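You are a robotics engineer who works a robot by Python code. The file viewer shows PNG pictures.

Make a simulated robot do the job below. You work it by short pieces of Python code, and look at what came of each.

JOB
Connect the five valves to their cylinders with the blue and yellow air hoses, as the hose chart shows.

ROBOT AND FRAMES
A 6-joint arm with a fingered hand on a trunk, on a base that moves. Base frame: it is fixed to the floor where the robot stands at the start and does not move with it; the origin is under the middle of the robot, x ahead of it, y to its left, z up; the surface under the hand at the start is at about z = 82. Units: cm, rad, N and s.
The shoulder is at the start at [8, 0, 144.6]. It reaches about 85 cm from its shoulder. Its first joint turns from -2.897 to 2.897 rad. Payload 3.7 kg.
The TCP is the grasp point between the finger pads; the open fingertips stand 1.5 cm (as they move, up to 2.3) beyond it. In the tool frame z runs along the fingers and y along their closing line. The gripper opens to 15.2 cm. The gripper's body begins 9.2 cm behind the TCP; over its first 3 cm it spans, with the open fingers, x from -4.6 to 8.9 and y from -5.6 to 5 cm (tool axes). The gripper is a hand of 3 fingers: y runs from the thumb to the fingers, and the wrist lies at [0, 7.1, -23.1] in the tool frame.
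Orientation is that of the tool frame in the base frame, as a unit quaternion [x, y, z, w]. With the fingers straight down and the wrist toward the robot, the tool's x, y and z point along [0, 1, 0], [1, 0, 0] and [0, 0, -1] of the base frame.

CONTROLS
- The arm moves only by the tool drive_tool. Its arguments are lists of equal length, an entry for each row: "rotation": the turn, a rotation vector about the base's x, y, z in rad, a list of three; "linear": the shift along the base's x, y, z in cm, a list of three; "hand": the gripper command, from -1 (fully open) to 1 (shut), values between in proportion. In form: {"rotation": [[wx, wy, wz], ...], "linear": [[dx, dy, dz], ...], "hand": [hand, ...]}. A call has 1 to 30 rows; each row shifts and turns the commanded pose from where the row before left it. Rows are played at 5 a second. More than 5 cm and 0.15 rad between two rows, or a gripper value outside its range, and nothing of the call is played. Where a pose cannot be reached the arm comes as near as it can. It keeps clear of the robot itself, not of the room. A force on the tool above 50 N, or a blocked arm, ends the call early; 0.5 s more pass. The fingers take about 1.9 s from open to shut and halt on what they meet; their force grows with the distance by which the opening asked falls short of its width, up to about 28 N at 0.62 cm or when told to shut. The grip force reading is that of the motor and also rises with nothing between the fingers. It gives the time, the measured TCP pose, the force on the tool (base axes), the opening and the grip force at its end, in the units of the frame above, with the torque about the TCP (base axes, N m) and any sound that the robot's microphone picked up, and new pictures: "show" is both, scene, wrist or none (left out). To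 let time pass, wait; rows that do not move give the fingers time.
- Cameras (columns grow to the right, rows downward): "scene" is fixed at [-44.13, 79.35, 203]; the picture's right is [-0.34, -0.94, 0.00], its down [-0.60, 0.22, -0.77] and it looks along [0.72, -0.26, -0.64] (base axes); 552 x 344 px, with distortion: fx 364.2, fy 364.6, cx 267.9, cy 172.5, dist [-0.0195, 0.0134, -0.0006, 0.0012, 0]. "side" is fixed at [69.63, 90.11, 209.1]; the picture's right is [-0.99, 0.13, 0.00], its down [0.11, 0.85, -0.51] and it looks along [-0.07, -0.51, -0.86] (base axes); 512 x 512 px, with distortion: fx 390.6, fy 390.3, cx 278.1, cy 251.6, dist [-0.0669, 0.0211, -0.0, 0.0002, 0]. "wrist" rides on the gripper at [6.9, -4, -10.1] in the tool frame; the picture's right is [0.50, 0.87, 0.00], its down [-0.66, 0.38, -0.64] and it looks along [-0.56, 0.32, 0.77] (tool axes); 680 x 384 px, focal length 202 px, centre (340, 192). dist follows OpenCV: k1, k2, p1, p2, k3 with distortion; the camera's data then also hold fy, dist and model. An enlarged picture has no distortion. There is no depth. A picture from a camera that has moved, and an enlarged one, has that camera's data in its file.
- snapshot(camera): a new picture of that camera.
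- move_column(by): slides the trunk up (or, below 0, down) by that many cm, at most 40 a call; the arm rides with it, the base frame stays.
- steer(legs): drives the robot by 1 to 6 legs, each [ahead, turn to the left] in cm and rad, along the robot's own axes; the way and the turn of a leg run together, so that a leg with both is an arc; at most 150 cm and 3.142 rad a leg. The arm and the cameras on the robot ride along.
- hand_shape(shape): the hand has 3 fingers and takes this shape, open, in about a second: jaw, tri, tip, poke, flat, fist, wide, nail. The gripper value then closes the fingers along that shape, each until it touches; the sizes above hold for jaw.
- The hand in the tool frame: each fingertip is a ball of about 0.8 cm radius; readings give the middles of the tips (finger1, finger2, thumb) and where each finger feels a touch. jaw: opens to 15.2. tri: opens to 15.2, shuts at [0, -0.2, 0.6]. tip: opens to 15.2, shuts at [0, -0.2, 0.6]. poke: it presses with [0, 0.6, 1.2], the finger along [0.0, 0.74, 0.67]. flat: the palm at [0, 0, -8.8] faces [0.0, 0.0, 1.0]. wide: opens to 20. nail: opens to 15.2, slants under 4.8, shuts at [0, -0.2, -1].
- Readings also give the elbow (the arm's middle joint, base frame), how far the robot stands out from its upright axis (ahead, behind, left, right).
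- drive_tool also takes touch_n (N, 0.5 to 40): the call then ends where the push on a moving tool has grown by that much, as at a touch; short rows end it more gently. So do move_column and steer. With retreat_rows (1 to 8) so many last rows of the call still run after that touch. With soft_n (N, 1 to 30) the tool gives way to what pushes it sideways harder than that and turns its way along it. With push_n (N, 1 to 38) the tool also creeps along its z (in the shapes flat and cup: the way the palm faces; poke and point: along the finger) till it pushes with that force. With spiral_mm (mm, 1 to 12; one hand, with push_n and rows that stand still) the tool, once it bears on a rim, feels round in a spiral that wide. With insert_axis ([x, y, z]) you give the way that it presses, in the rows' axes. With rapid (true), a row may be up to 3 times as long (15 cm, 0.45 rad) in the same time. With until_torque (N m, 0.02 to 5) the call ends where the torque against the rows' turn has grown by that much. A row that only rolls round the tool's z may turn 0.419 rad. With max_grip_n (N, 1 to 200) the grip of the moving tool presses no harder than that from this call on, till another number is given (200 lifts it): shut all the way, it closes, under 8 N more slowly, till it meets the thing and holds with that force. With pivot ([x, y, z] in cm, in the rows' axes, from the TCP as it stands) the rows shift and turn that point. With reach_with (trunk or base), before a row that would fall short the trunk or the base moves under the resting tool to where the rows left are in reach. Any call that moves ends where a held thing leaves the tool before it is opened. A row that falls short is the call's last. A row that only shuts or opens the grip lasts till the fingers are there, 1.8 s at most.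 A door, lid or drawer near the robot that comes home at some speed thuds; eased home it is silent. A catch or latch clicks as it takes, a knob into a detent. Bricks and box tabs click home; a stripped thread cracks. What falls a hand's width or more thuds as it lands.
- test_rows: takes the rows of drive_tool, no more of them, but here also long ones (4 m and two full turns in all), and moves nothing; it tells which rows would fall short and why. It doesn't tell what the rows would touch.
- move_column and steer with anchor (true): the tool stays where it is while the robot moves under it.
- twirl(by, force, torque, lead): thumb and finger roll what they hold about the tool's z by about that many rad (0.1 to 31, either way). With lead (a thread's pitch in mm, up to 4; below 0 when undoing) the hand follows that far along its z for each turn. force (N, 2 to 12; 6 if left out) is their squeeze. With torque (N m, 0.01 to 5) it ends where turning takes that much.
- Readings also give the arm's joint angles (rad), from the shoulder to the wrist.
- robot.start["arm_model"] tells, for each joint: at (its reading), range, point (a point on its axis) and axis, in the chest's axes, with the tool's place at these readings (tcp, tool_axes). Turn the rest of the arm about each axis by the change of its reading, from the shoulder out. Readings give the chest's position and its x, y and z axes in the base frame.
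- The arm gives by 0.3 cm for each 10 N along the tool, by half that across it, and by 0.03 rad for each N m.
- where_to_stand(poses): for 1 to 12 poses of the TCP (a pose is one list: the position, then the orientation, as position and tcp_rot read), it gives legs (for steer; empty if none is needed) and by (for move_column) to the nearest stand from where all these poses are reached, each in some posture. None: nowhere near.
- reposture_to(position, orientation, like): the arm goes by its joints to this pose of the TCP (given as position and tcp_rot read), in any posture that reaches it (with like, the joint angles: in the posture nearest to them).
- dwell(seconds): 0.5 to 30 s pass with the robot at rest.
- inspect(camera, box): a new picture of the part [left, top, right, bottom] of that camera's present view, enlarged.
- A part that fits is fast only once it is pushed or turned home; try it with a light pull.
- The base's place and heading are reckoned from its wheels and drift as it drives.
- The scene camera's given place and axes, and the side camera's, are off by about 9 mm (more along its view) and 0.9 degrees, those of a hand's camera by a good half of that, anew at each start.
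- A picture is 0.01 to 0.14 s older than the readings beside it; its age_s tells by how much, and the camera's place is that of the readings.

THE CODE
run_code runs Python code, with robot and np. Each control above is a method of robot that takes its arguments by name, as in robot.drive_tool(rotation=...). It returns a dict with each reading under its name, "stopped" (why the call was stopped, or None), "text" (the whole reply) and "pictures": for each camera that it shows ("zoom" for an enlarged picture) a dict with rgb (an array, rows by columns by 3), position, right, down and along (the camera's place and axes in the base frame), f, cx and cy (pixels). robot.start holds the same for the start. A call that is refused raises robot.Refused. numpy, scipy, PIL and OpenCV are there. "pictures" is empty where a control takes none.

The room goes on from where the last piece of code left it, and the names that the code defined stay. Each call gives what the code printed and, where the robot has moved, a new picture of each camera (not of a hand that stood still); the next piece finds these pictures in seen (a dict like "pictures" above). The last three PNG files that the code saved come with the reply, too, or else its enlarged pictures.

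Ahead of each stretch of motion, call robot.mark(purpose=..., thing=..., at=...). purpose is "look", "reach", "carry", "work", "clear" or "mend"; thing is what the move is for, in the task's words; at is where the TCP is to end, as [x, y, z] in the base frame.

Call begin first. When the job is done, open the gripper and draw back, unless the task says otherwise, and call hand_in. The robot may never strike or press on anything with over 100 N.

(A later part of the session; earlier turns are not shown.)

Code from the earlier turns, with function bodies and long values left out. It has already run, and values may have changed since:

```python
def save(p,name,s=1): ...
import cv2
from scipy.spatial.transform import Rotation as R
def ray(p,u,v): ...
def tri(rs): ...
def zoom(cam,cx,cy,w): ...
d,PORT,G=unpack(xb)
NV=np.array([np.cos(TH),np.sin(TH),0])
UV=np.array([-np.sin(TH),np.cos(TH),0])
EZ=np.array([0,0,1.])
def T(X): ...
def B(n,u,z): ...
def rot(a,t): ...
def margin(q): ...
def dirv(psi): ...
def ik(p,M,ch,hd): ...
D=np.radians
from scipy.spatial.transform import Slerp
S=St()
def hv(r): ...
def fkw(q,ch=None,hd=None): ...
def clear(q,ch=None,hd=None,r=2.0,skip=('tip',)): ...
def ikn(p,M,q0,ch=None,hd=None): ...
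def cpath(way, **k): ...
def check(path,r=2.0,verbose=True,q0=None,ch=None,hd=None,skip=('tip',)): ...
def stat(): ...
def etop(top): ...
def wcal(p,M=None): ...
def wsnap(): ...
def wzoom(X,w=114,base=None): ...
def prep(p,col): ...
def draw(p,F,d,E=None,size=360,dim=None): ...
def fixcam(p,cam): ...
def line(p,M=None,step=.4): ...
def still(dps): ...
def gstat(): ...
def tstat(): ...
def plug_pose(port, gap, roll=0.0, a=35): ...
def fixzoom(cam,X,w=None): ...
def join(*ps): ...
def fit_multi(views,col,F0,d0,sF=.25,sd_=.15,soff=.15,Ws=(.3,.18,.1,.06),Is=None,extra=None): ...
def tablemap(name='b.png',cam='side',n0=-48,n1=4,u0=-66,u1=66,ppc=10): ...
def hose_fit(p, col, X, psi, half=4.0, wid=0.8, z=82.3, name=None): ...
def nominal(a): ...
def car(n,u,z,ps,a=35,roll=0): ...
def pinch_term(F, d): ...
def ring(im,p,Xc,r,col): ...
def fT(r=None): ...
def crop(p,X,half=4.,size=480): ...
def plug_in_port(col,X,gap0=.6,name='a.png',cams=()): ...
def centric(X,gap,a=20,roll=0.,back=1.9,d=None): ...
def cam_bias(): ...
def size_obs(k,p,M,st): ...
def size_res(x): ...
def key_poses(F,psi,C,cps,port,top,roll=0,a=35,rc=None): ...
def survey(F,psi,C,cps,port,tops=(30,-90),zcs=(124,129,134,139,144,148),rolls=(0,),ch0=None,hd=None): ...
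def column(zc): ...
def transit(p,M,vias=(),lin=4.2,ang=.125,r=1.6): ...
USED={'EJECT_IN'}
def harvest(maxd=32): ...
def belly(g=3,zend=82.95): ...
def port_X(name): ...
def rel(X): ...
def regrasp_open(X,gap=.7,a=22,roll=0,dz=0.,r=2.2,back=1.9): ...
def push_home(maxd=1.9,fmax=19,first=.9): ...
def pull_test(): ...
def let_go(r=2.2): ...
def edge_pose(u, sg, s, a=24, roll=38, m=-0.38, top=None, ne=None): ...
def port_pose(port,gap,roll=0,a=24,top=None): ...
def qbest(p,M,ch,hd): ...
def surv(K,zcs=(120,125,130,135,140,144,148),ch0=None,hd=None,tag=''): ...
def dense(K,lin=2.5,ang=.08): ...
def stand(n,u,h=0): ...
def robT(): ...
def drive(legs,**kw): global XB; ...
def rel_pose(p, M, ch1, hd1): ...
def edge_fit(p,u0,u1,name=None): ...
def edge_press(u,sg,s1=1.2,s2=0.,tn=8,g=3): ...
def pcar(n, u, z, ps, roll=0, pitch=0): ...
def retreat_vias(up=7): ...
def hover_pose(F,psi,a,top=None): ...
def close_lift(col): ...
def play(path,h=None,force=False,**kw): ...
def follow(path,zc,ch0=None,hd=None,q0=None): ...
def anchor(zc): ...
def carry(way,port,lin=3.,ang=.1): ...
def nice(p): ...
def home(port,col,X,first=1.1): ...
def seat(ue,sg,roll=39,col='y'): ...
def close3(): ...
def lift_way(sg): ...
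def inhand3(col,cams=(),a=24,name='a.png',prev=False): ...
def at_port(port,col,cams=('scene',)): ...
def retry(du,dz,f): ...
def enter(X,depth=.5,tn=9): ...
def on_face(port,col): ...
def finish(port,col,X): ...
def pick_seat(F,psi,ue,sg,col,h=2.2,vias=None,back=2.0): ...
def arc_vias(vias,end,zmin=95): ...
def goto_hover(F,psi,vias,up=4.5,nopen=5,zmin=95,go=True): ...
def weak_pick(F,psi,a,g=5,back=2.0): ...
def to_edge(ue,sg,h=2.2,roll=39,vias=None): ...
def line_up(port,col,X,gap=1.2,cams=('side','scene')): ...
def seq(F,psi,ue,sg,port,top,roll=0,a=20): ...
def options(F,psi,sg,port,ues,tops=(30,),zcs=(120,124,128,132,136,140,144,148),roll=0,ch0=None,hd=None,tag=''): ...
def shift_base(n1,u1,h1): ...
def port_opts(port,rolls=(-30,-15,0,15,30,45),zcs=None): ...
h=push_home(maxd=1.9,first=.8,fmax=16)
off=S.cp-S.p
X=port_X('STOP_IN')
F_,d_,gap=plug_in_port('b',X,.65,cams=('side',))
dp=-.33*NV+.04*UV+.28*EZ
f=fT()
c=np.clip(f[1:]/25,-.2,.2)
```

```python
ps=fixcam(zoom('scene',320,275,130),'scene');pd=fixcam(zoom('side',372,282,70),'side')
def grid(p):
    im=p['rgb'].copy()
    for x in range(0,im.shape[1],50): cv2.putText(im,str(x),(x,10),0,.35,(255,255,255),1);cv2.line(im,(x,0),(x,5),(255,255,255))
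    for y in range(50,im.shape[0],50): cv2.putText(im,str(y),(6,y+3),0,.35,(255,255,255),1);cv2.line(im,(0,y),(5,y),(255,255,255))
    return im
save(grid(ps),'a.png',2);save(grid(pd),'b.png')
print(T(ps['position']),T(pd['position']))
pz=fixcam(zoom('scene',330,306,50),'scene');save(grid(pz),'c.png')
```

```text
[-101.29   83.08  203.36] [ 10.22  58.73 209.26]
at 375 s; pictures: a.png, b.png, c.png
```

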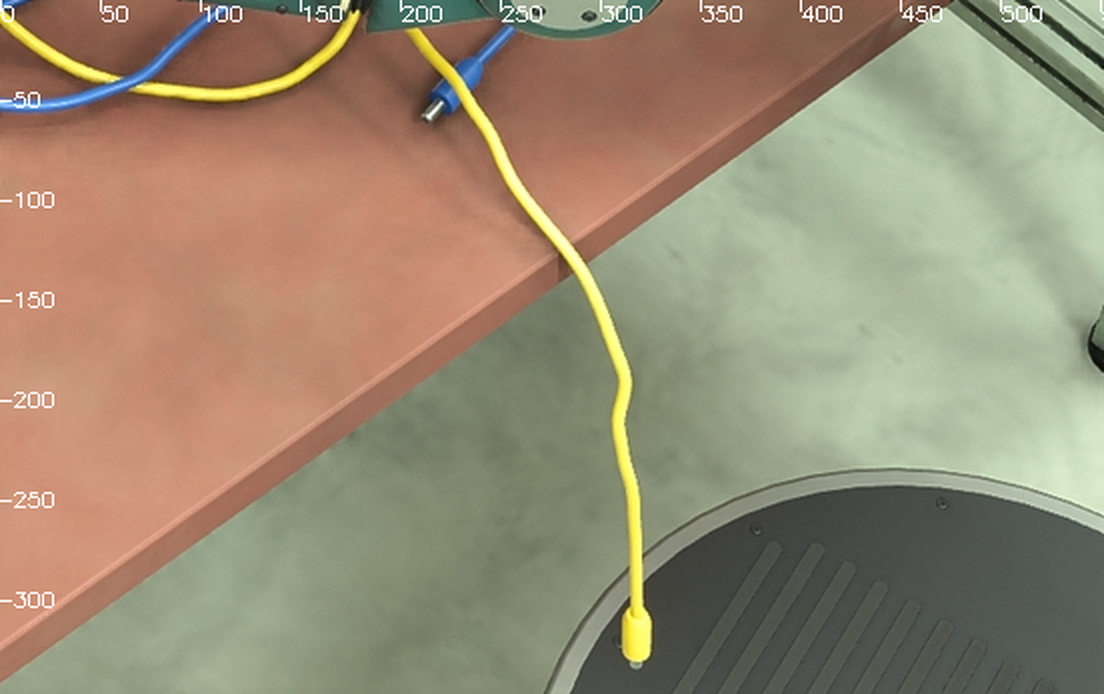

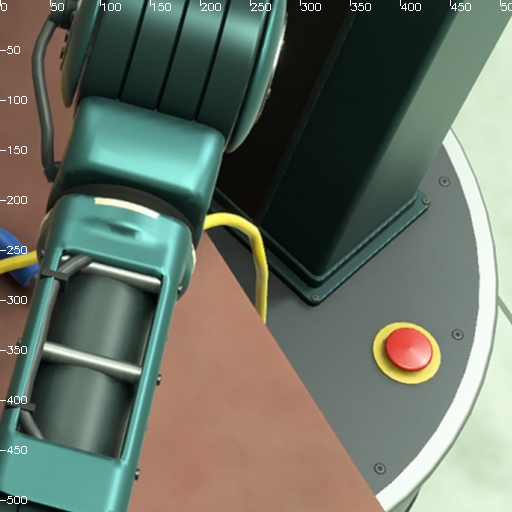

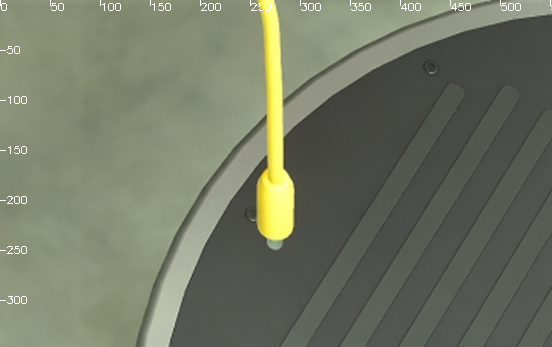

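```python
def rayT(p,u,v):
    o,d=ray(p,u,v);return T(o),np.array([d@NV,d@UV,d[2]])
o,d=rayT(pz,276,205)
for z in(54,57,60,63,66): print(z,(o+d*(z-o[2])/d[2]).round(1), 'dist %.0f'%((z-o[2])/d[2]))
print('size-based dist',pz['f']*1.4/36.5)
# hose points seen by both cameras
A=[(281,122),(297,150),(308,175),(313,192),(309,212),(312,232),(317,250),(318,275),(318,300)]
Bc=np.array([(205,221),(218,219),(238,224),(254,237),(261,255),(263,280),(262,300),(261,320)],float)
Bi=np.array([np.interp(np.linspace(0,7,200),np.arange(8),Bc[:,i]) for i in(0,1)]).T
for a in A:
    o1,d1=ray(ps,*a);best=None
    for b in Bi:
        o2,d2=ray(pd,*b);n_=np.cross(d1,d2);e=abs((o2-o1)@n_)/np.linalg.norm(n_)
        if best is None or e<best[0]: t=np.cross(o2-o1,d2)@n_/(n_@n_);best=(e,T(o1+t*d1),b)
    print(a,'%.2f'%best[0],best[1].round(1),best[2].round(0))
```

```text
54 [-51.9  11.1  54. ] dist 173
57 [-52.9  12.5  57. ] dist 170
60 [-53.9  14.   60. ] dist 166
63 [-54.8  15.4  63. ] dist 163
66 [-55.8  16.9  66. ] dist 159
size-based dist 153.68931506849316
(281, 122) 0.00 [-45.6  14.1  83.3] [223. 220.]
(297, 150) 0.01 [-47.3  13.3  80.2] [232. 222.]
(308, 175) 0.01 [-48.8  13.   77.6] [244. 229.]
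(313, 192) 0.00 [-49.8  13.   76. ] [254. 237.]
(309, 212) 0.01 [-50.3  13.8  74. ] [262. 261.]
(312, 232) 0.01 [-51.   13.7  71.4] [263. 276.]
(317, 250) 0.02 [-51.8  13.5  69. ] [263. 286.]
(318, 275) 0.00 [-52.5  13.5  65.5] [262. 309.]
(318, 300) 0.74 [-53.3  13.8  62.2] [261. 320.]
at 375 s; pictures: none, as the robot has not moved
```

```python
def ori2(d,upv,a,top):
    upv=upv-d*(upv@d);upv/=np.linalg.norm(upv);z=np.cos(a)*d-np.sin(a)*upv;up=np.sin(a)*d+np.cos(a)*upv;s=np.cross(z,up);t=np.radians(top)
    return np.c_[np.cos(t)*up-np.sin(t)*s,np.sin(t)*up+np.cos(t)*s,z],upv
def air_pose(F,d,phi,top=30,a=22,back=1.75,off=0):
    M,upv=ori2(d,dirv(D(phi)),D(a),top);return F-back*d+off*upv-M@np.array([0,0,.55]),M
Fh=B(-54.1,14,58.6);dh=-.22*NV+.05*UV-.97*EZ;dh/=np.linalg.norm(dh)
for top in(30,-90):
  for phi in(60,90,120,150,180,-150,-120,-90):
    pg,Mg=air_pose(Fh,dh,phi,top);pp,Mp=port_pose('LIFT_IN',3,0,a=20,top=top)
    K=[air_pose(Fh,dh,phi,top,off=5),(pg,Mg),(pg+27*EZ-2*NV+8*UV,Slerp([0,1],R.from_matrix([Mg,Mp]))(.35).as_matrix()),(B(-30,32,100),Slerp([0,1],R.from_matrix([Mg,Mp]))(.8).as_matrix()),(pp,Mp)]
    s=''
    for zc in(115,120,125,130,135,140):
        ch=S.ch.copy();ch[2]=zc
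        for o in follow(dense(K[:2]),zc):
            if o[0]>0:
                o2=follow(dense(K[1:]),zc,q0=o[3]);s+=' | %d: %.2f w%.1f c%.1f'%(zc,o[0],o[3][4],clear(o[3],ch,S.hd,2.5)[0])+(' ->%.2f/%.2f'%o2[0][:2] if o2 else '')
    print(top,phi,s)
```

```text
30 60 
30 90 
30 120 
30 150 
30 180  | 130: 0.04 w-1.9 c6.9 | 135: 0.28 w-1.6 c6.9
30 -150  | 125: 0.09 w-1.8 c6.4 | 130: 0.25 w-1.6 c6.4 | 135: 0.44 w-1.4 c6.4 | 140: 0.29 w-1.2 c6.4
30 -120  | 115: 0.22 w-1.5 c2.2 | 120: 0.35 w-1.4 c4.5 | 125: 0.48 w-1.3 c5.3 | 130: 0.62 w-1.2 c5.3 | 135: 0.76 w-1.0 c5.3 | 140: 0.45 w-0.9 c5.3
30 -90  | 140: 0.09 w0.4 c3.7
-90 60 
-90 90  | 115: 0.10 w-1.6 c-0.7 | 120: 0.16 w-1.4 c-0.7 | 125: 0.22 w-1.2 c-0.7 | 130: 0.30 w-1.0 c-0.7 | 135: 0.44 w-0.8 c-0.7 | 135: 0.14 w0.8 c-0.7
-90 120  | 115: 0.37 w-1.6 c0.3 | 120: 0.54 w-1.5 c0.3 | 125: 0.63 w-1.3 c0.3 | 130: 0.72 w-1.1 c0.3 | 135: 0.74 w-0.9 c0.3 | 135: 0.02 w0.9 c0.3 | 140: 0.13 w-0.7 c0.3 | 140: 0.13 w0.7 c0.3
-90 150  | 115: 0.25 w-1.8 c1.1 | 120: 0.41 w-1.6 c1.1 | 125: 0.57 w-1.4 c1.1 | 130: 0.68 w-1.3 c1.1 | 135: 0.82 w-1.1 c1.1 | 140: 0.39 w-0.9 c1.1 | 140: 0.10 w0.9 c1.1
-90 180  | 115: 0.09 w-1.9 c1.4 | 120: 0.25 w-1.8 c1.4 | 125: 0.41 w-1.6 c1.4 | 130: 0.58 w-1.4 c1.4 | 135: 0.76 w-1.2 c1.4 | 140: 0.45 w-1.0 c1.4
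-90 -150  | 120: 0.11 w-1.9 c1.1 | 125: 0.28 w-1.7 c1.1 | 130: 0.45 w-1.6 c1.1 | 135: 0.64 w-1.4 c1.1 | 140: 0.47 w-1.1 c1.1
-90 -120  | 120: 0.03 w-2.0 c0.2 | 125: 0.19 w-1.8 c0.2 | 130: 0.29 w-1.6 c0.2 | 135: 0.44 w-1.4 c0.2 | 140: 0.46 w-1.1 c0.2
-90 -90  | 125: 0.03 w-1.8 c-0.8 | 130: 0.17 w-1.6 c-0.8 | 135: 0.37 w-1.4 c-0.8 | 140: 0.42 w-1.1 c-0.8
at 375 s; pictures: none, as the robot has not moved
```

```python
for zc in(125,132):
    ch=S.ch.copy();ch[2]=zc;print('zc',zc)
    for top,phi in((30,-150),(30,-135),(30,-120),(-90,150),(-90,180),(-90,120)):
        print(' grasp',top,phi,[q.round(2).tolist() for q in ik(*air_pose(Fh,dh,phi,top),ch,S.hd) if margin(q)>0])
    for top in(30,-90):
        for roll in(-90,-45,0,45,90):
            print(' port',top,roll,[q.round(2).tolist() for q in ik(*port_pose('LIFT_IN',0,roll,a=20,top=top),ch,S.hd) if margin(q)>0])
print(S.q)
```

```text
zc 125
 grasp 30 -150 [[-1.59, -0.29, 1.68, -0.62, -1.76, -0.64]]
 grasp 30 -135 [[-1.62, -0.38, 1.73, -0.7, -1.55, -0.76]]
 grasp 30 -120 [[-1.58, -0.47, 1.76, -0.78, -1.29, -0.89]]
 grasp -90 150 [[-0.97, -0.24, 1.7, 0.54, -1.44, 1.72]]
 grasp -90 180 [[-0.97, -0.27, 1.73, 0.52, -1.6, 1.2]]
 grasp -90 120 [[-0.95, -0.2, 1.67, 0.48, -1.3, 2.22]]
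 port 30 -90 []
 port 30 -45 [[-0.65, 0.95, 1.11, -0.51, -1.62, 1.16]]
 port 30 0 [[-0.52, 0.72, 1.57, -0.05, -1.32, 1.44]]
 port 30 45 [[-0.42, 0.49, 1.68, 0.38, -0.64, 1.64], [-0.42, 0.49, 1.68, -2.77, 0.64, -1.5]]
 port 30 90 [[-0.44, 0.43, 1.4, -0.09, 0.33, 2.6]]
 port -90 -90 [[-0.68, 0.69, 1.16, -1.19, -0.66, 2.67], [-0.68, 0.69, 1.16, 1.95, 0.66, -0.47]]
 port -90 -45 [[-0.68, 0.69, 1.21, -1.56, -0.67, -2.6], [-0.68, 0.69, 1.21, 1.58, 0.67, 0.54]]
 port -90 0 [[-0.66, 0.66, 1.27, -1.73, -0.87, -1.76], [-0.66, 0.66, 1.27, 1.41, 0.87, 1.38]]
 port -90 45 [[-0.65, 0.63, 1.31, -1.67, -1.12, -1.06]]
 port -90 90 [[-0.65, 0.61, 1.31, -1.46, -1.29, -0.37]]
zc 132
 grasp 30 -150 [[-1.59, -0.19, 1.31, -0.6, -1.53, -0.49]]
 grasp 30 -135 [[-1.62, -0.28, 1.37, -0.72, -1.35, -0.59]]
 grasp 30 -120 [[-1.58, -0.36, 1.4, -0.85, -1.11, -0.69]]
 grasp -90 150 [[-0.97, -0.16, 1.34, 0.58, -1.2, 1.57]]
 grasp -90 180 [[-0.97, -0.19, 1.37, 0.54, -1.36, 1.07]]
 grasp -90 120 [[-0.95, -0.12, 1.31, 0.53, -1.05, 2.07]]
 port 30 -90 []
 port 30 -45 [[-0.65, 0.88, 0.99, -0.51, -1.45, 1.26]]
 port 30 0 [[-0.52, 0.62, 1.47, -0.05, -1.12, 1.45]]
 port 30 45 [[-0.42, 0.42, 1.52, 0.55, -0.43, 1.44], [-0.42, 0.42, 1.52, -2.59, 0.43, -1.7]]
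 port 30 90 [[-0.44, 0.43, 1.14, -0.05, 0.6, 2.56]]
 port -90 -90 [[-0.68, 0.69, 0.9, 1.6, 0.6, -0.03]]
 port -90 -45 [[-0.68, 0.67, 0.98, -1.86, -0.71, -2.21], [-0.68, 0.67, 0.98, 1.28, 0.71, 0.93]]
 port -90 0 [[-0.66, 0.63, 1.06, -1.92, -0.93, -1.46], [-0.66, 0.63, 1.06, 1.23, 0.93, 1.68]]
 port -90 45 [[-0.65, 0.6, 1.1, -1.78, -1.16, -0.79]]
 port -90 90 [[-0.65, 0.59, 1.09, -1.54, -1.27, -0.11]]
[-0.55  0.67  1.    0.05 -0.52  1.57]
at 375 s; pictures: none, as the robot has not moved
```

```python
def blend(qa,qb,t,pos,ch=None,pt=None):
    # orientation from the joint blend, with the point pt (tool axes) at pos
    p,M,_=fkw(qa+(qb-qa)*t,ch);return pos-M@(np.zeros(3) if pt is None else pt),M
ch=S.ch.copy();ch[2]=131
pq,Mq=air_pose(Fh,dh,-135,off=5.5);qg=[q for q in ik(pq,Mq,ch,S.hd) if margin(q)>0][0];print(qg,T(pq))
v=[(S.cp-3*NV+2.5*EZ,S.cM),(S.cp-9*NV+5*EZ,S.cM)]
path0=cpath(v,lin=3,ang=.1);check(path0)
pa,Ma=v[-1][0]+(131-S.ch[2])*EZ,S.cM;qa=ikn(pa,Ma,S.q,ch)
K=[(pa,Ma),blend(qa,qg,.35,B(-36,34,98),ch),blend(qa,qg,.7,B(-57,22,86),ch),blend(qa,qg,.95,B(-60,11,71),ch),(pq,Mq)]
pth=dense(K);print(check(pth,2.5,q0=qa,ch=ch),follow(pth,131,q0=qa))
for p,M in K: q=ikn(p,M,qa,ch);print(T(p).round(0),q.round(2),'wrist',T(p+M@np.array([0,7.07,-23.05])).round(0),'cam',T(p+M@np.array([7.6,-4.4,-10.9])).round(0))
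```

```text
[-1.98 -0.36  1.49 -0.58 -1.58 -0.36] [-57.51   9.79  61.48]
rows 6 joint margin 1.01 max step 0.14 clear (3.1, 'finger', 'STOP', 0) end q [-0.69  0.5   1.49 -0.14 -0.86  1.76]
rows 51 joint margin 0.04 max step 0.12 clear (6.5, 'finger', 'table', 24) end q [-1.98 -0.36  1.49 -0.58 -1.58 -0.36]
(np.float64(0.044058756318956505), np.float64(0.12161906636918984), (6.5, 'finger', 'table', 24), array([-1.98, -0.36,  1.49, -0.58, -1.58, -0.36])) [(0.04, 0.12, array([-0.69,  0.5 ,  1.49, -0.14, -0.86,  1.76]), array([-1.98, -0.36,  1.49, -0.58, -1.58, -0.36]))]
[-11.  40. 101.] [-0.69  0.5   1.49 -0.14 -0.86  1.76] wrist [-31.  31. 110.] cam [-20.  45. 111.]
[-36.  34.  98.] [-1.08  0.03  2.22 -0.23 -1.64  0.82] wrist [-51.  20. 111.] cam [-50.  34.  99.]
[-57.  22.  86.] [-1.76 -0.35  2.33 -0.48 -1.96  0.17] wrist [-65.   9. 105.] cam [-65.  10.  87.]
[-60.  11.  71.] [-2.07 -0.43  1.93 -0.53 -1.9  -0.28] wrist [-67.   4.  93.] cam [-60.  -1.  77.]
[-58.  10.  61.] [-1.98 -0.36  1.49 -0.58 -1.58 -0.36] wrist [-65.   4.  84.] cam [-56.  -2.  69.]
at 375 s; pictures: none, as the robot has not moved
```

```python
S.thing='yellow hose plug'
pq,Mq=air_pose(Fh,dh,-138,off=4.8);qg=[q for q in ik(pq,Mq,ch,S.hd) if margin(q)>0][0]
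K=[blend(qa,qg,.3,B(-36,38,95),ch),blend(qa,qg,.62,B(-56,30,82),ch),blend(qa,qg,.9,B(-60.5,17,67.5),ch),(pq,Mq)]
pth=dense([(pa,Ma)]+K);o=check(pth,3,q0=qa,ch=ch);assert o[0]>.1 and o[2][0]>2
robot.mark(purpose='clear',thing='blue hose in STOP IN',at=v[-1][0].tolist())
play(path0,hv(2.3));column(131)
robot.mark(purpose='reach',thing=S.thing,at=pq.tolist())
path=cpath(K,lin=3.8,ang=.115);check(path,3);play(path,hv(3.));stat()
S.wp=wsnap();save(S.wp,'b.png',2)
```

```text
rows 50 joint margin 0.30 max step 0.06 clear (3.5, 'finger', 'table', 21) end q [-1.91 -0.33  1.48 -0.58 -1.59 -0.38]
rows 35 joint margin 0.29 max step 0.08 clear (5.1, 'finger', 'table', 13) end q [-1.91 -0.33  1.47 -0.58 -1.59 -0.38]
T [-57.49  10.4   61.58] err [-0.25 -0.15  0.14] 0.005 F [-0.41  0.03  0.1 ] q [-1.93 -0.33  1.48 -0.58 -1.61 -0.37] zc 131.08 tips r [3.05 3.06 3.  ] z [0.67 0.64 0.58] grip 0.1
at 386 s; pictures: scene, wrist, side, b.png
```

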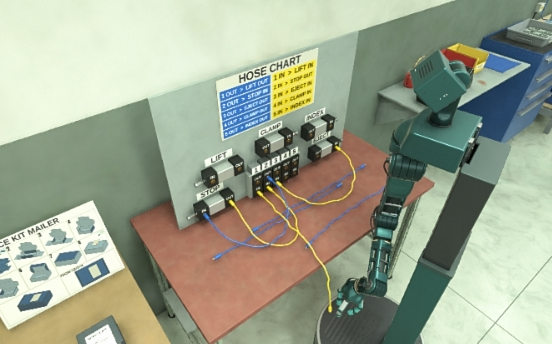

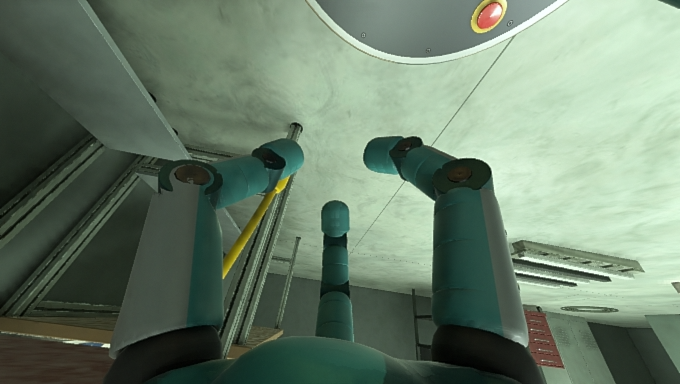

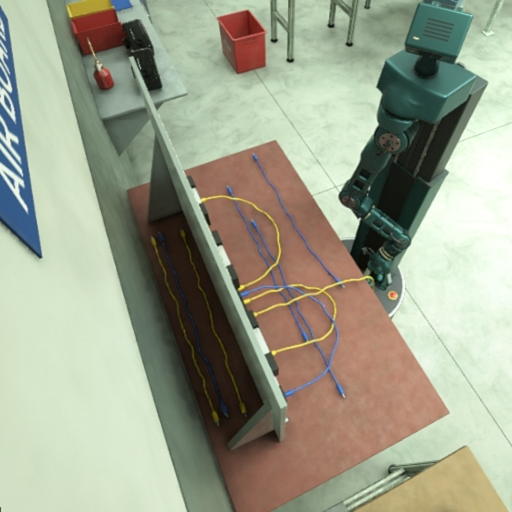

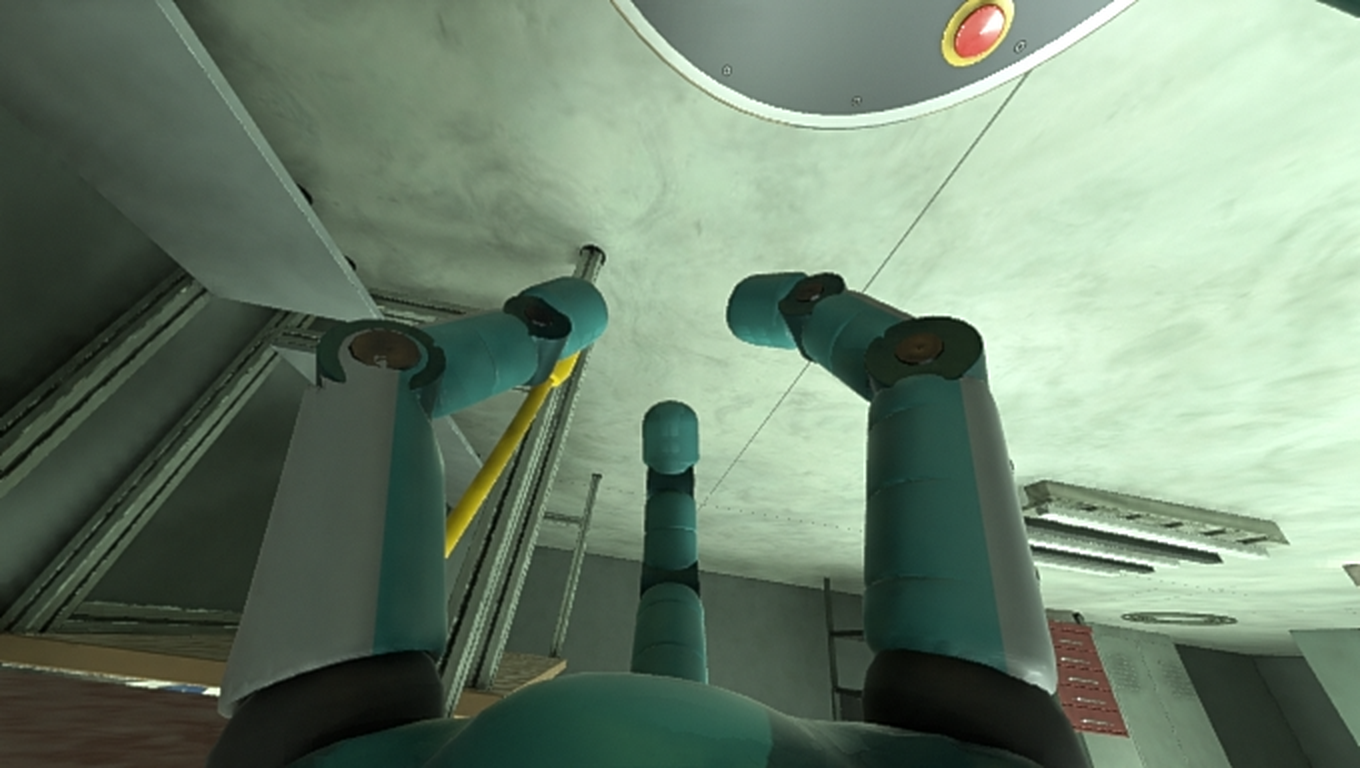

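```python
def fit_air(col,F0,d0,cams=('scene',),sF=1.2,name='a.png',w=114):
    S.wp=wsnap();views=[wcal(wzoom(F0-1.5*d0,w))]+[fixzoom(c,F0) for c in cams];Is=[prep(p,col) for p in views];best=None
    for o in(0,.6,-.6):
        r_=fit_multi(views,col,F0+o*d0,d0,sF=sF,sd_=.15,soff=.3,Is=Is,Ws=(.6,.35,.18,.1,.06))
        if best is None or sum(r_[4])>sum(best[4]): best=r_
    F,d,V,Es,inl=best;print('F',T(F),'d',np.array([d@NV,d@UV,d[2]]),inl,[(v['position']-p['position']).round(2) for v,p in zip(V[1:],views[1:])])
    save(np.hstack([draw(p,F,d,E if i==0 else None,size=420) for i,(p,E) in enumerate(zip(V,Es))]),name);return F,d
pz=fixcam(zoom('scene',330,306,50),'scene')
Xt=tri([ray(wcal(S.wp),277,191),ray(pz,276,175)]);print(Xt)
Xt=Xt[0] if isinstance(Xt,tuple) else Xt;print(T(Xt))
Fh,dh=fit_air('y',Xt+3*dh,dh)
```

```text
(array([22.68, 27.76, 60.91]), [0.0839237581859404, 0.08392375818592332])
[-53.37  13.56  60.91]
F [-53.52  13.52  57.97] d [-0.14 -0.   -0.99] [25, 56] [array([0.2 , 0.04, 0.06])]
at 386 s; pictures: a.png
```

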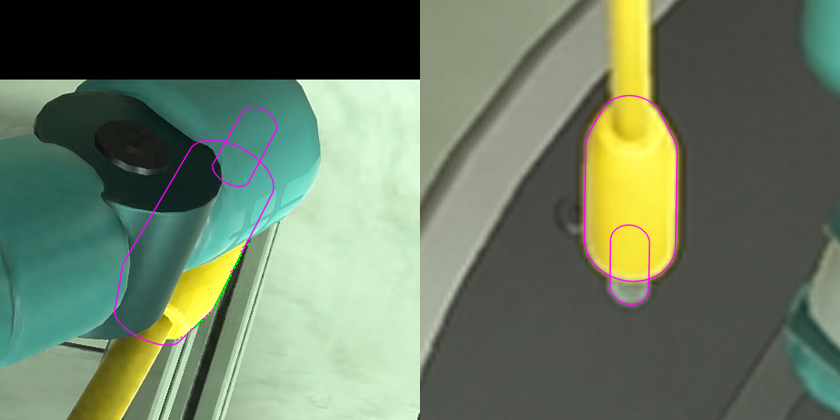

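```python
pg,Mg=air_pose(Fh,dh,-138);off=S.cp-S.p
path=cpath([(pg+off,Mg)],lin=1.3,ang=.06,ease=1);n=len(path[0]);play(path,[hv(3.)]*(n-1)+[hv(2.4)]);stat()
Fh,dh=fit_air('y',Fh,dh,sF=.6)
c=Fh-1.75*dh;dp=c-(S.p+S.M@S.tips.mean(0));print('shift (tool)',S.M.T@dp,'beta',np.degrees(np.arccos(dh@S.M[:,2])))
```

```text
T [-53.4   13.4   59.97] err [-0.28 -0.14 -0.12] 0.007 F [0.22 0.03 0.  ] q [-1.68 -0.22  1.31 -0.73 -1.5  -0.55] zc 131.08 tips r [2.2  2.29 2.34] z [0.45 0.54 0.47] grip 9.6 
F [-52.94  13.71  57.84] d [-0.12 -0.04 -0.99] [112, 3] [array([ 0.15,  0.36, -0.06])]
shift (tool) [-0.37 -0.45  0.08] beta 22.857251162033467
at 388 s; pictures: scene, wrist, side, a.png
```

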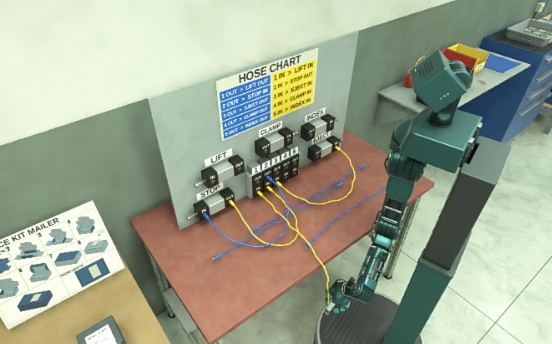

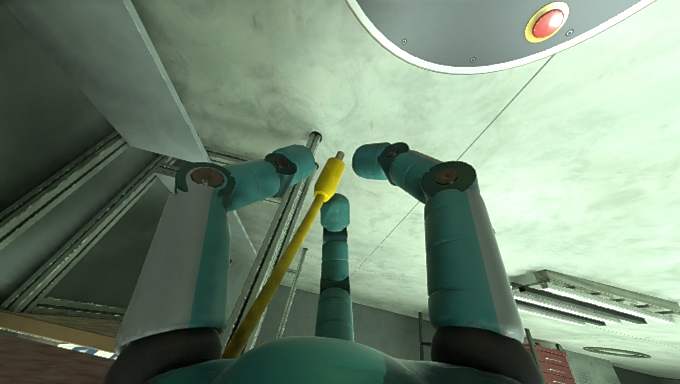

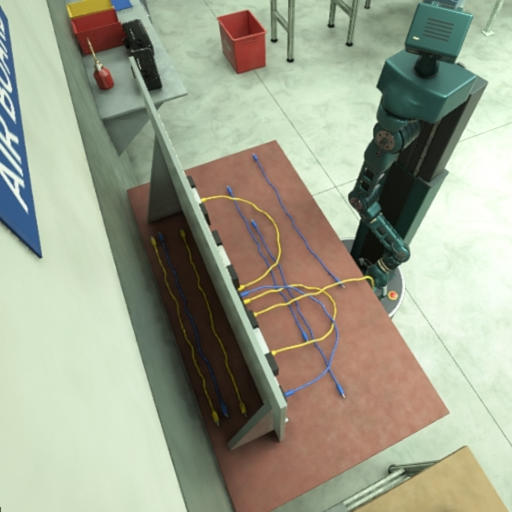

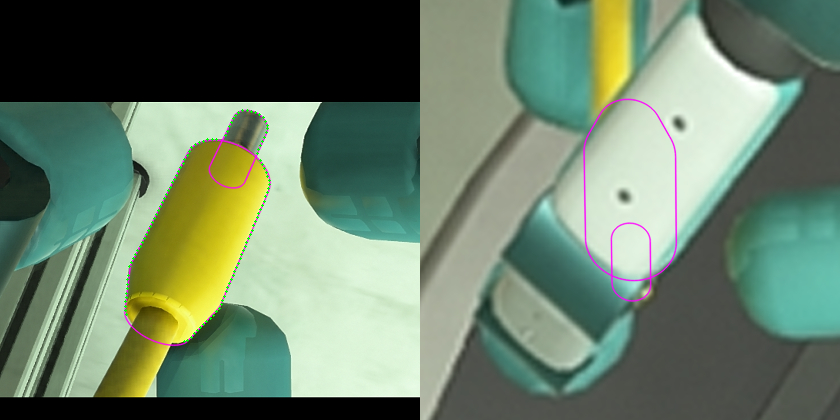

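```python
dp=dp*.9
play(still([dp/2,dp/2,0*EZ,0*EZ,0*EZ,0*EZ]),[hv(2.2),hv(1.9),hv(1.5)]+[hv(1.0)]*3,max_grip_n=16);tstat()
F_,d_=inhand3('y',cams=(),a=22)
pp,Mp=plug_pose('LIFT_IN',2.2,0,24);qp=ikn(pp,Mp,np.array([-0.52,0.62,1.47,-0.05,-1.12,1.45]));qg=S.q.copy();print(qp)
K=[blend(qg,qp,.1,B(-54.5,18,70),pt=S.Ft),blend(qg,qp,.38,B(-50,27,88),pt=S.Ft),blend(qg,qp,.7,B(-31,33,100),pt=S.Ft),blend(qg,qp,.95,B(-11,33.7,105),pt=S.Ft),(pp,Mp)]
path=cpath(K,lin=3,ang=.1);check(path,1.4);print(follow(path,S.ch[2],q0=S.q))
for p,M in zip(path[0][::4],path[1][::4]): dd=M@S.dt;print(T(p+M@S.Ft).round(0),np.array([dd@NV,dd@UV,dd[2]]).round(1),'from 1I %.0f'%np.linalg.norm(p-PORT['1I']))
```

```text
F [ 0.6  -0.09 -0.1 ] w 1.92 g 10.9 tips r [0.95 1.37 1.46] z [0.17 0.37 0.47] touch [[0.45, 0.13, 0.53], [-0.81, 0.18, 0.33], [-0.2, -1.01, 0.39]] 
 tips [[-53.49, 13.09, 59.67], [-53.07, 15.04, 60.04], [-51.38, 13.27, 59.73]] touch [[-53.0, 13.42, 59.46], [-52.71, 14.53, 60.01], [-51.75, 13.61, 59.84]]
in hand: moved [-0.03  0.01  0.05] turned 0.3 beta 22.8 inl [44] | yaw -173.8 pitch -81.9 tip [-52.86  13.89  56.39] offs []
 lower tips behind F 2.30 top 1.90 dist [1.37, 1.32, 1.2] side 0.5
[-0.56  0.61  1.58 -0.06 -1.26  1.5 ]
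rows 40 joint margin -0.07 max step 0.14 clear (4.8, 'finger', 'table', 6) end q [-0.56  0.61  1.58 -0.06 -1.26  1.5 ]
[(-0.07, 0.14, array([-1.65, -0.22,  1.31, -0.74, -1.48, -0.56]), array([-0.56,  0.61,  1.58, -0.06, -1.26,  1.5 ]))]
[-53.  14.  59.] [-0.1  0.  -1. ] from 1I 58
[-55.  18.  69.] [-0.2  0.2 -0.9] from 1I 57
[-53.  21.  77.] [-0.2  0.5 -0.8] from 1I 55
[-52.  24.  84.] [-0.   0.7 -0.7] from 1I 53
[-49.  28.  89.] [ 0.2  0.9 -0.5] from 1I 52
[-44.  30.  94.] [ 0.4  0.9 -0.3] from 1I 49
[-37.  32.  98.] [ 0.6  0.8 -0.1] from 1I 45
[-29.  33. 101.] [ 0.8  0.6 -0. ] from 1I 40
[-20.  34. 104.] [0.9 0.3 0. ] from 1I 36
[ -9.  34. 105.] [1.  0.1 0. ] from 1I 32
at 390 s; pictures: scene, wrist, side, a.png
```

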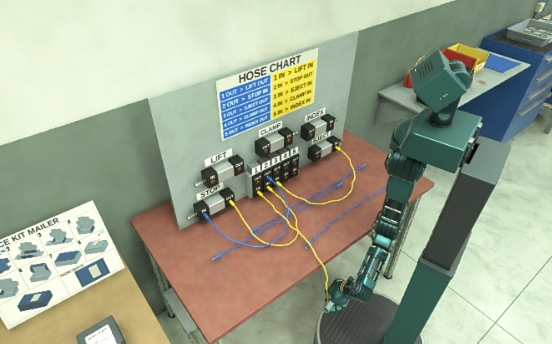

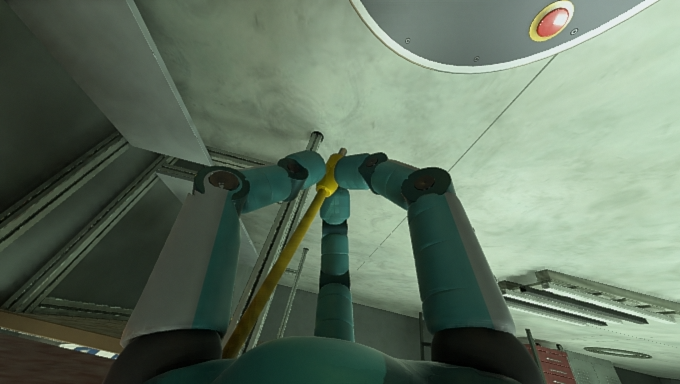

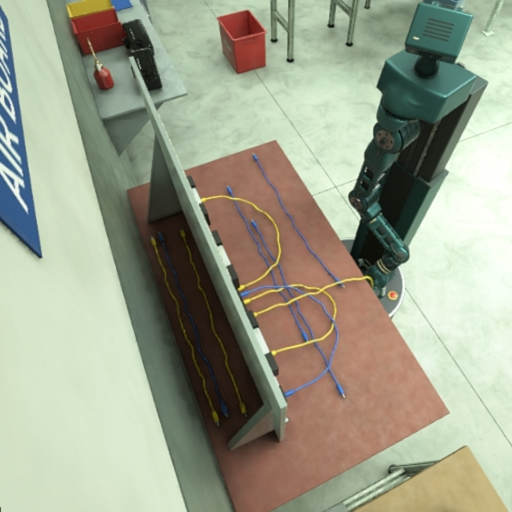

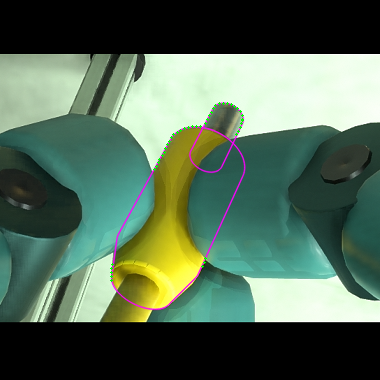

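```python
dp=-.62*(S.M@etop(30))+.45*d_*.6
robot.mark(purpose='mend',thing=S.thing,at=(S.cp+dp).tolist())
play(still([0*EZ,0*EZ,0*EZ,dp/2,dp/2,0*EZ]),hv(1.85));tstat()
S.wp=wsnap();Fh,dh=fit_air('y',Fh,dh,cams=(),sF=.5);c=Fh-1.75*dh;print('plug from centre (tool)',S.M.T@(c-(S.p+S.M@S.tips.mean(0))))
```

```text
F [0.  0.  0.2] w 2.14 g 0.2 tips r [1.04 1.49 1.63] z [0.18 0.42 0.49] touch [[0.36, 0.0, 0.44], [-0.72, 0.26, 0.3], [-0.21, -0.99, 0.41]] 
 tips [[-53.14, 13.5, 59.43], [-52.66, 15.67, 59.82], [-50.81, 13.77, 59.53]] touch [[-52.48, 13.92, 59.37], [-52.43, 14.95, 59.79], [-51.38, 14.11, 59.62]]
F [-52.49  14.18  57.27] d [-0.28 -0.22 -0.93] [17] []
plug from centre (tool) [-0.1  -0.06  0.75]
at 391 s; pictures: scene, wrist, side, a.png
```

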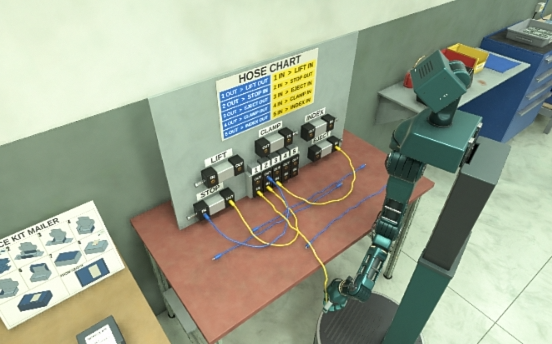

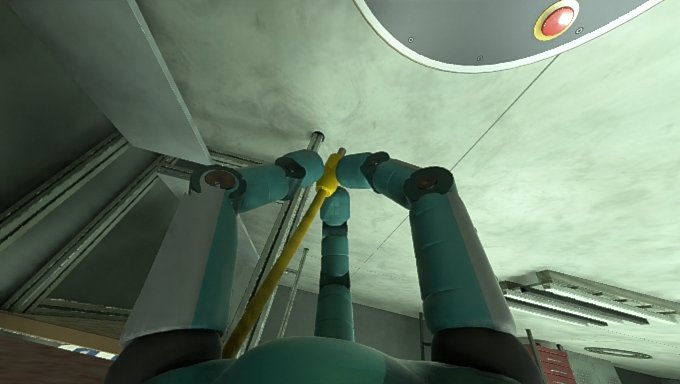

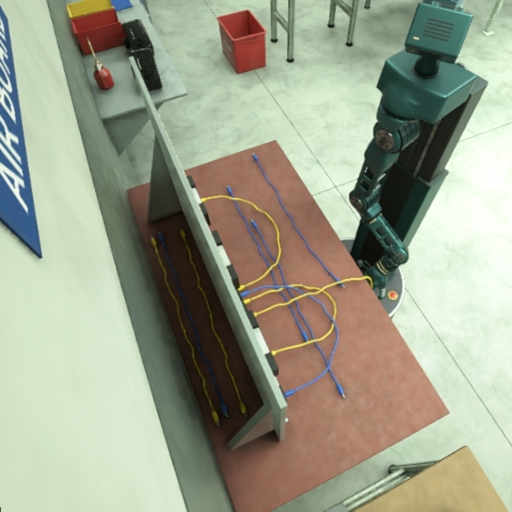

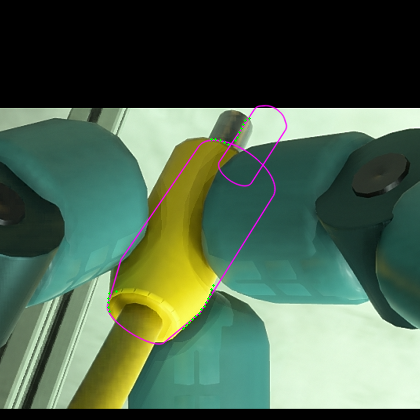

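```python
play(still([0*EZ]*4),hv(2.3));tstat()
Fh,dh=fit_air('y',B(-52.94,13.71,57.84),np.array(-.12*NV-.04*UV-.99*EZ),cams=(),sF=.5);c=Fh-1.75*dh;print('plug from centre (tool)',S.M.T@(c-(S.p+S.M@S.tips.mean(0))))
```

```text
F [ 1.23 -0.08 -0.7 ] w 2.92 g 0.0 tips r [2.2  2.15 2.28] z [0.62 0.54 0.59] touch None 
 tips [[-53.93, 12.87, 58.69], [-52.85, 16.29, 59.85], [-50.2, 13.55, 59.48]] touch None
F [-52.94  13.71  57.84] d [-0.12 -0.04 -0.99] [0] []
plug from centre (tool) [ 0.47  0.22 -0.4 ]
at 393 s; pictures: scene, wrist, side, a.png
```

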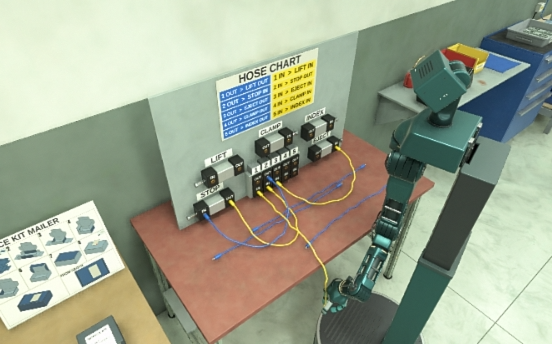

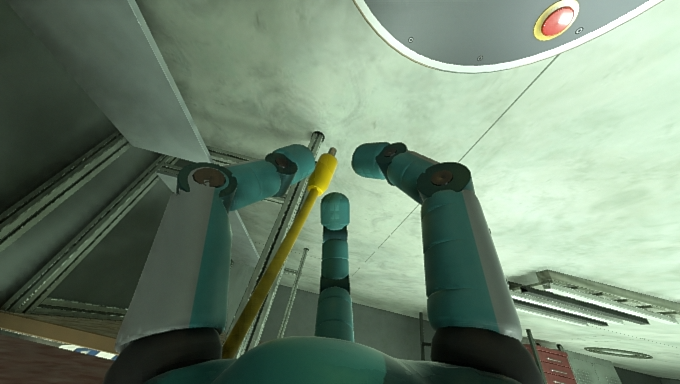

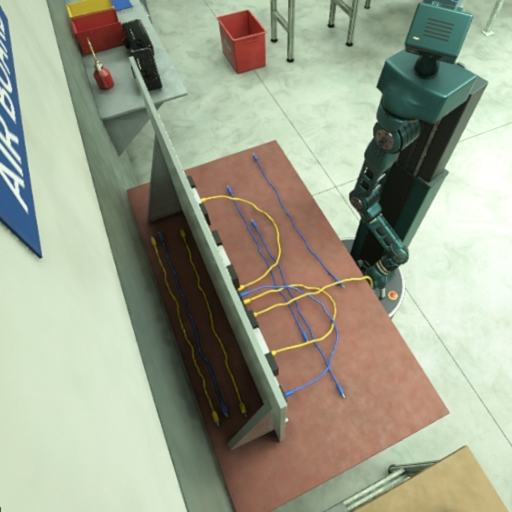

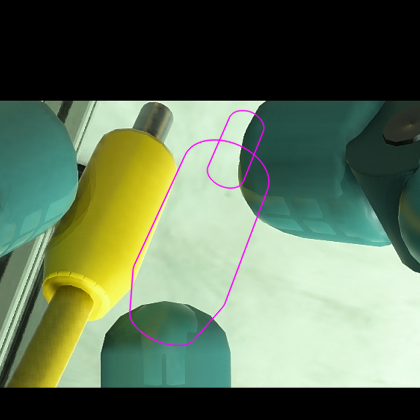

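```python
dh=-.12*NV-.04*UV-.99*EZ;Fh=B(-52.94,13.71,57.84)-1.3*(S.M@etop(30))+.8*dh
Fh,dh=fit_air('y',Fh,dh,cams=(),sF=.9);c=Fh-1.75*dh;print('plug from centre (tool)',S.M.T@(c-(S.p+S.M@S.tips.mean(0))))
Fh,dh=fit_air('y',Fh,dh,cams=(),sF=.9);c=Fh-1.75*dh;print('plug from centre (tool)',S.M.T@(c-(S.p+S.M@S.tips.mean(0))),np.degrees(np.arccos(dh@S.M[:,2])))
Xc=B(-52,13,68);save(np.hstack([crop(fixzoom(c_,Xc,90),Xc,14,520) for c_ in('scene','side')]),'b.png')
```

```text
F [-51.49  14.4   57.41] d [-0.08 -0.02 -1.  ] [98] []
plug from centre (tool) [-0.41 -0.85  0.37]
F [-51.49  14.39  57.42] d [-0.08 -0.01 -1.  ] [96] []
plug from centre (tool) [-0.4  -0.85  0.35] 20.350932027458192
at 393 s; pictures: a.png, b.png
```

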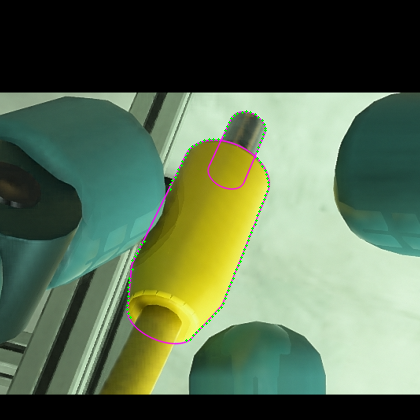

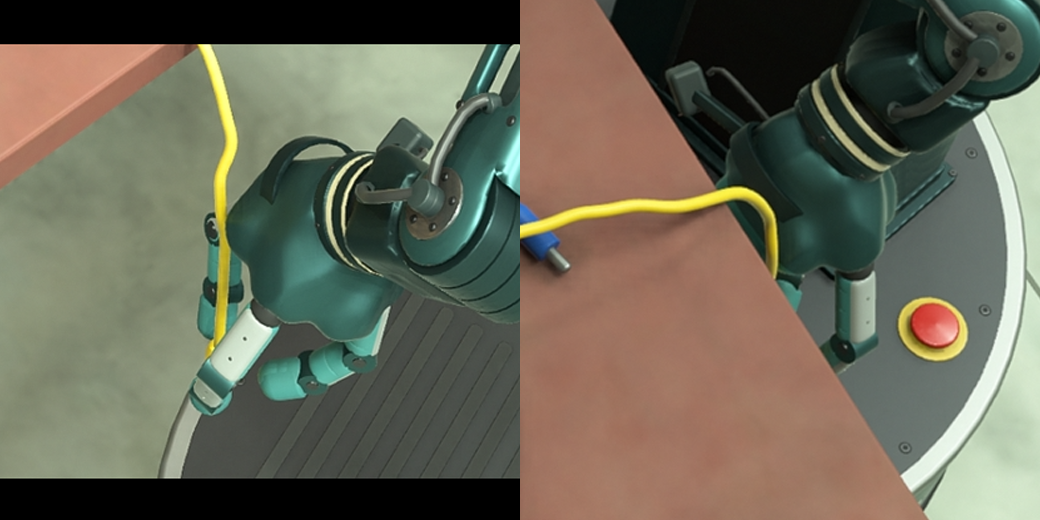

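```python
ctr=S.cp+S.cM@np.array([0,0,.55]);ax=S.cM@np.cross(etop(30),[0,0,1.]);A=rot(ax,D(7));Mn=A@S.cM
print('palm moves toward top by',((Mn-S.cM)@np.array([0,0,-12.]))@(S.cM@etop(30)))
if ((Mn-S.cM)@np.array([0,0,-12.]))@(S.cM@etop(30))<0: Mn=rot(ax,-D(7))@S.cM
pn=ctr-Mn@np.array([0,0,.55]);path=line(pn,Mn,.5);play(join(path,(path[0][-1:].repeat(2,0),path[1][-1:].repeat(2,0))))
Fh,dh=fit_air('y',Fh+1.2*(S.M@etop(30)),dh,cams=(),sF=1.);c=Fh-1.75*dh;print('plug from centre (tool)',S.M.T@(c-(S.p+S.M@S.tips.mean(0))),np.degrees(np.arccos(dh@S.M[:,2])));gstat()
```

```text
palm moves toward top by 1.4624321208617694
F [-52.55  13.91  57.74] d [-0.09 -0.02 -1.  ] [97] []
plug from centre (tool) [ 0.31 -0.08 -0.27] 27.91208792822771
F [ 0.51 -0.06  0.5 ] w 3.01 g 0.0 tips r [2.22 2.26 2.28] z [0.63 0.6  0.59] touch None
at 394 s; pictures: scene, wrist, side, a.png
```

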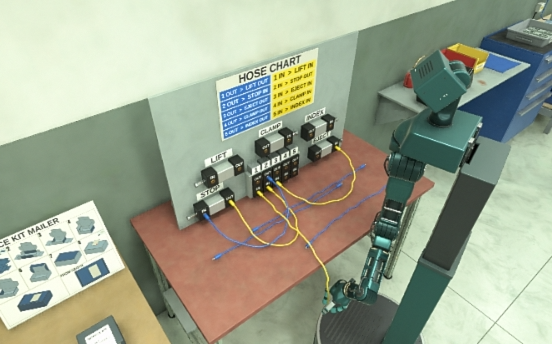

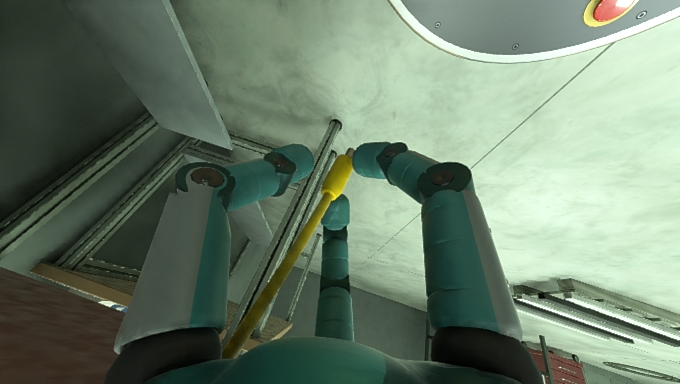

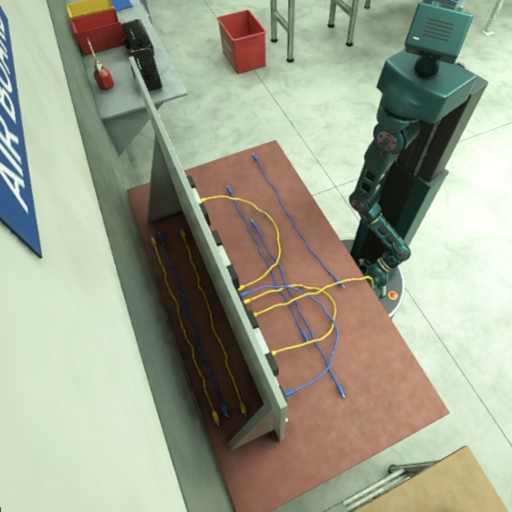

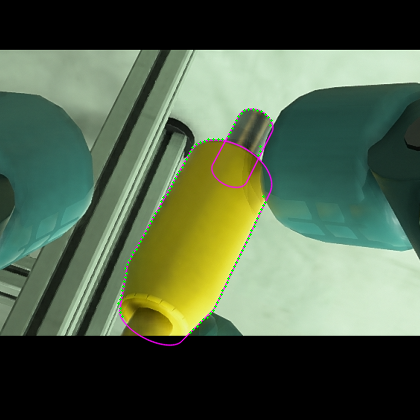

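```python
play(still([-.15*dh]+[0*EZ]*5),[hv(1.9),hv(1.6)]+[hv(1.0)]*4,max_grip_n=16);tstat()
F_,d_=inhand3('y',cams=(),a=27)
pp,Mp=plug_pose('LIFT_IN',2.2,0,24);qp=ikn(pp,Mp,np.array([-0.52,0.62,1.47,-0.05,-1.12,1.45]));qg=S.q.copy();print(qp)
K=[blend(qg,qp,.16,B(-54.5,21,69),pt=S.Ft),blend(qg,qp,.45,B(-50,33,87),pt=S.Ft),blend(qg,qp,.72,B(-31,37,99),pt=S.Ft),blend(qg,qp,.95,B(-11,34.2,104.8),pt=S.Ft),(pp,Mp)]
path=cpath(K,lin=3,ang=.1);check(path,1.4);print(follow(path,S.ch[2],q0=S.q))
for p,M in zip(path[0][::4],path[1][::4]): dd=M@S.dt;print(T(p+M@S.Ft).round(0),np.array([dd@NV,dd@UV,dd[2]]).round(1),'from 1I %.0f'%np.linalg.norm(p-PORT['1I']))
```

```text
F [0.41 0.29 0.  ] w 1.6 g 16.0 tips r [1.07 1.16 1.38] z [0.51 0.38 0.5 ] touch [[0.51, 0.33, 0.64], [-0.72, 0.32, 0.39], [-0.05, -0.88, 0.37]] 
 tips [[-53.05, 13.38, 59.2], [-52.58, 15.14, 60.09], [-51.08, 13.6, 59.8]] touch [[-52.78, 13.79, 59.28], [-52.49, 14.79, 59.98], [-51.56, 13.78, 59.88]]
in hand: moved [-0.02  0.01  0.05] turned 0.5 beta 17.7 inl [36] | yaw 78.2 pitch -83.2 tip [-51.98  14.42  56.45] offs []
 lower tips behind F 2.22 top 1.63 dist [1.23, 1.24, 1.07] side 1.3
[-0.58  0.57  1.57 -0.14 -1.15  1.5 ]
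rows 39 joint margin 0.07 max step 0.10 clear (6.3, 'finger', 'table', 9) end q [-0.58  0.57  1.57 -0.14 -1.15  1.5 ]
[(0.07, 0.1, array([-1.76, -0.21,  1.24, -0.79, -1.52, -0.38]), array([-0.58,  0.57,  1.57, -0.14, -1.15,  1.5 ]))]
[-52.  15.  58.] [ 0.   0.1 -1. ] from 1I 58
[-54.  19.  65.] [-0.   0.4 -0.9] from 1I 58
[-54.  23.  73.] [ 0.   0.6 -0.8] from 1I 56
[-52.  28.  80.] [ 0.1  0.8 -0.6] from 1I 55
[-50.  32.  86.] [ 0.3  0.8 -0.4] from 1I 55
[-46.  36.  91.] [ 0.5  0.8 -0.3] from 1I 53
[-37.  37.  96.] [ 0.7  0.7 -0.1] from 1I 47
[-28.  37. 100.] [ 0.9  0.5 -0. ] from 1I 41
[-18.  35. 104.] [1.  0.3 0. ] from 1I 36
[ -6.  34. 105.] [1. 0. 0.] from 1I 31
at 396 s; pictures: scene, wrist, side, a.png
```

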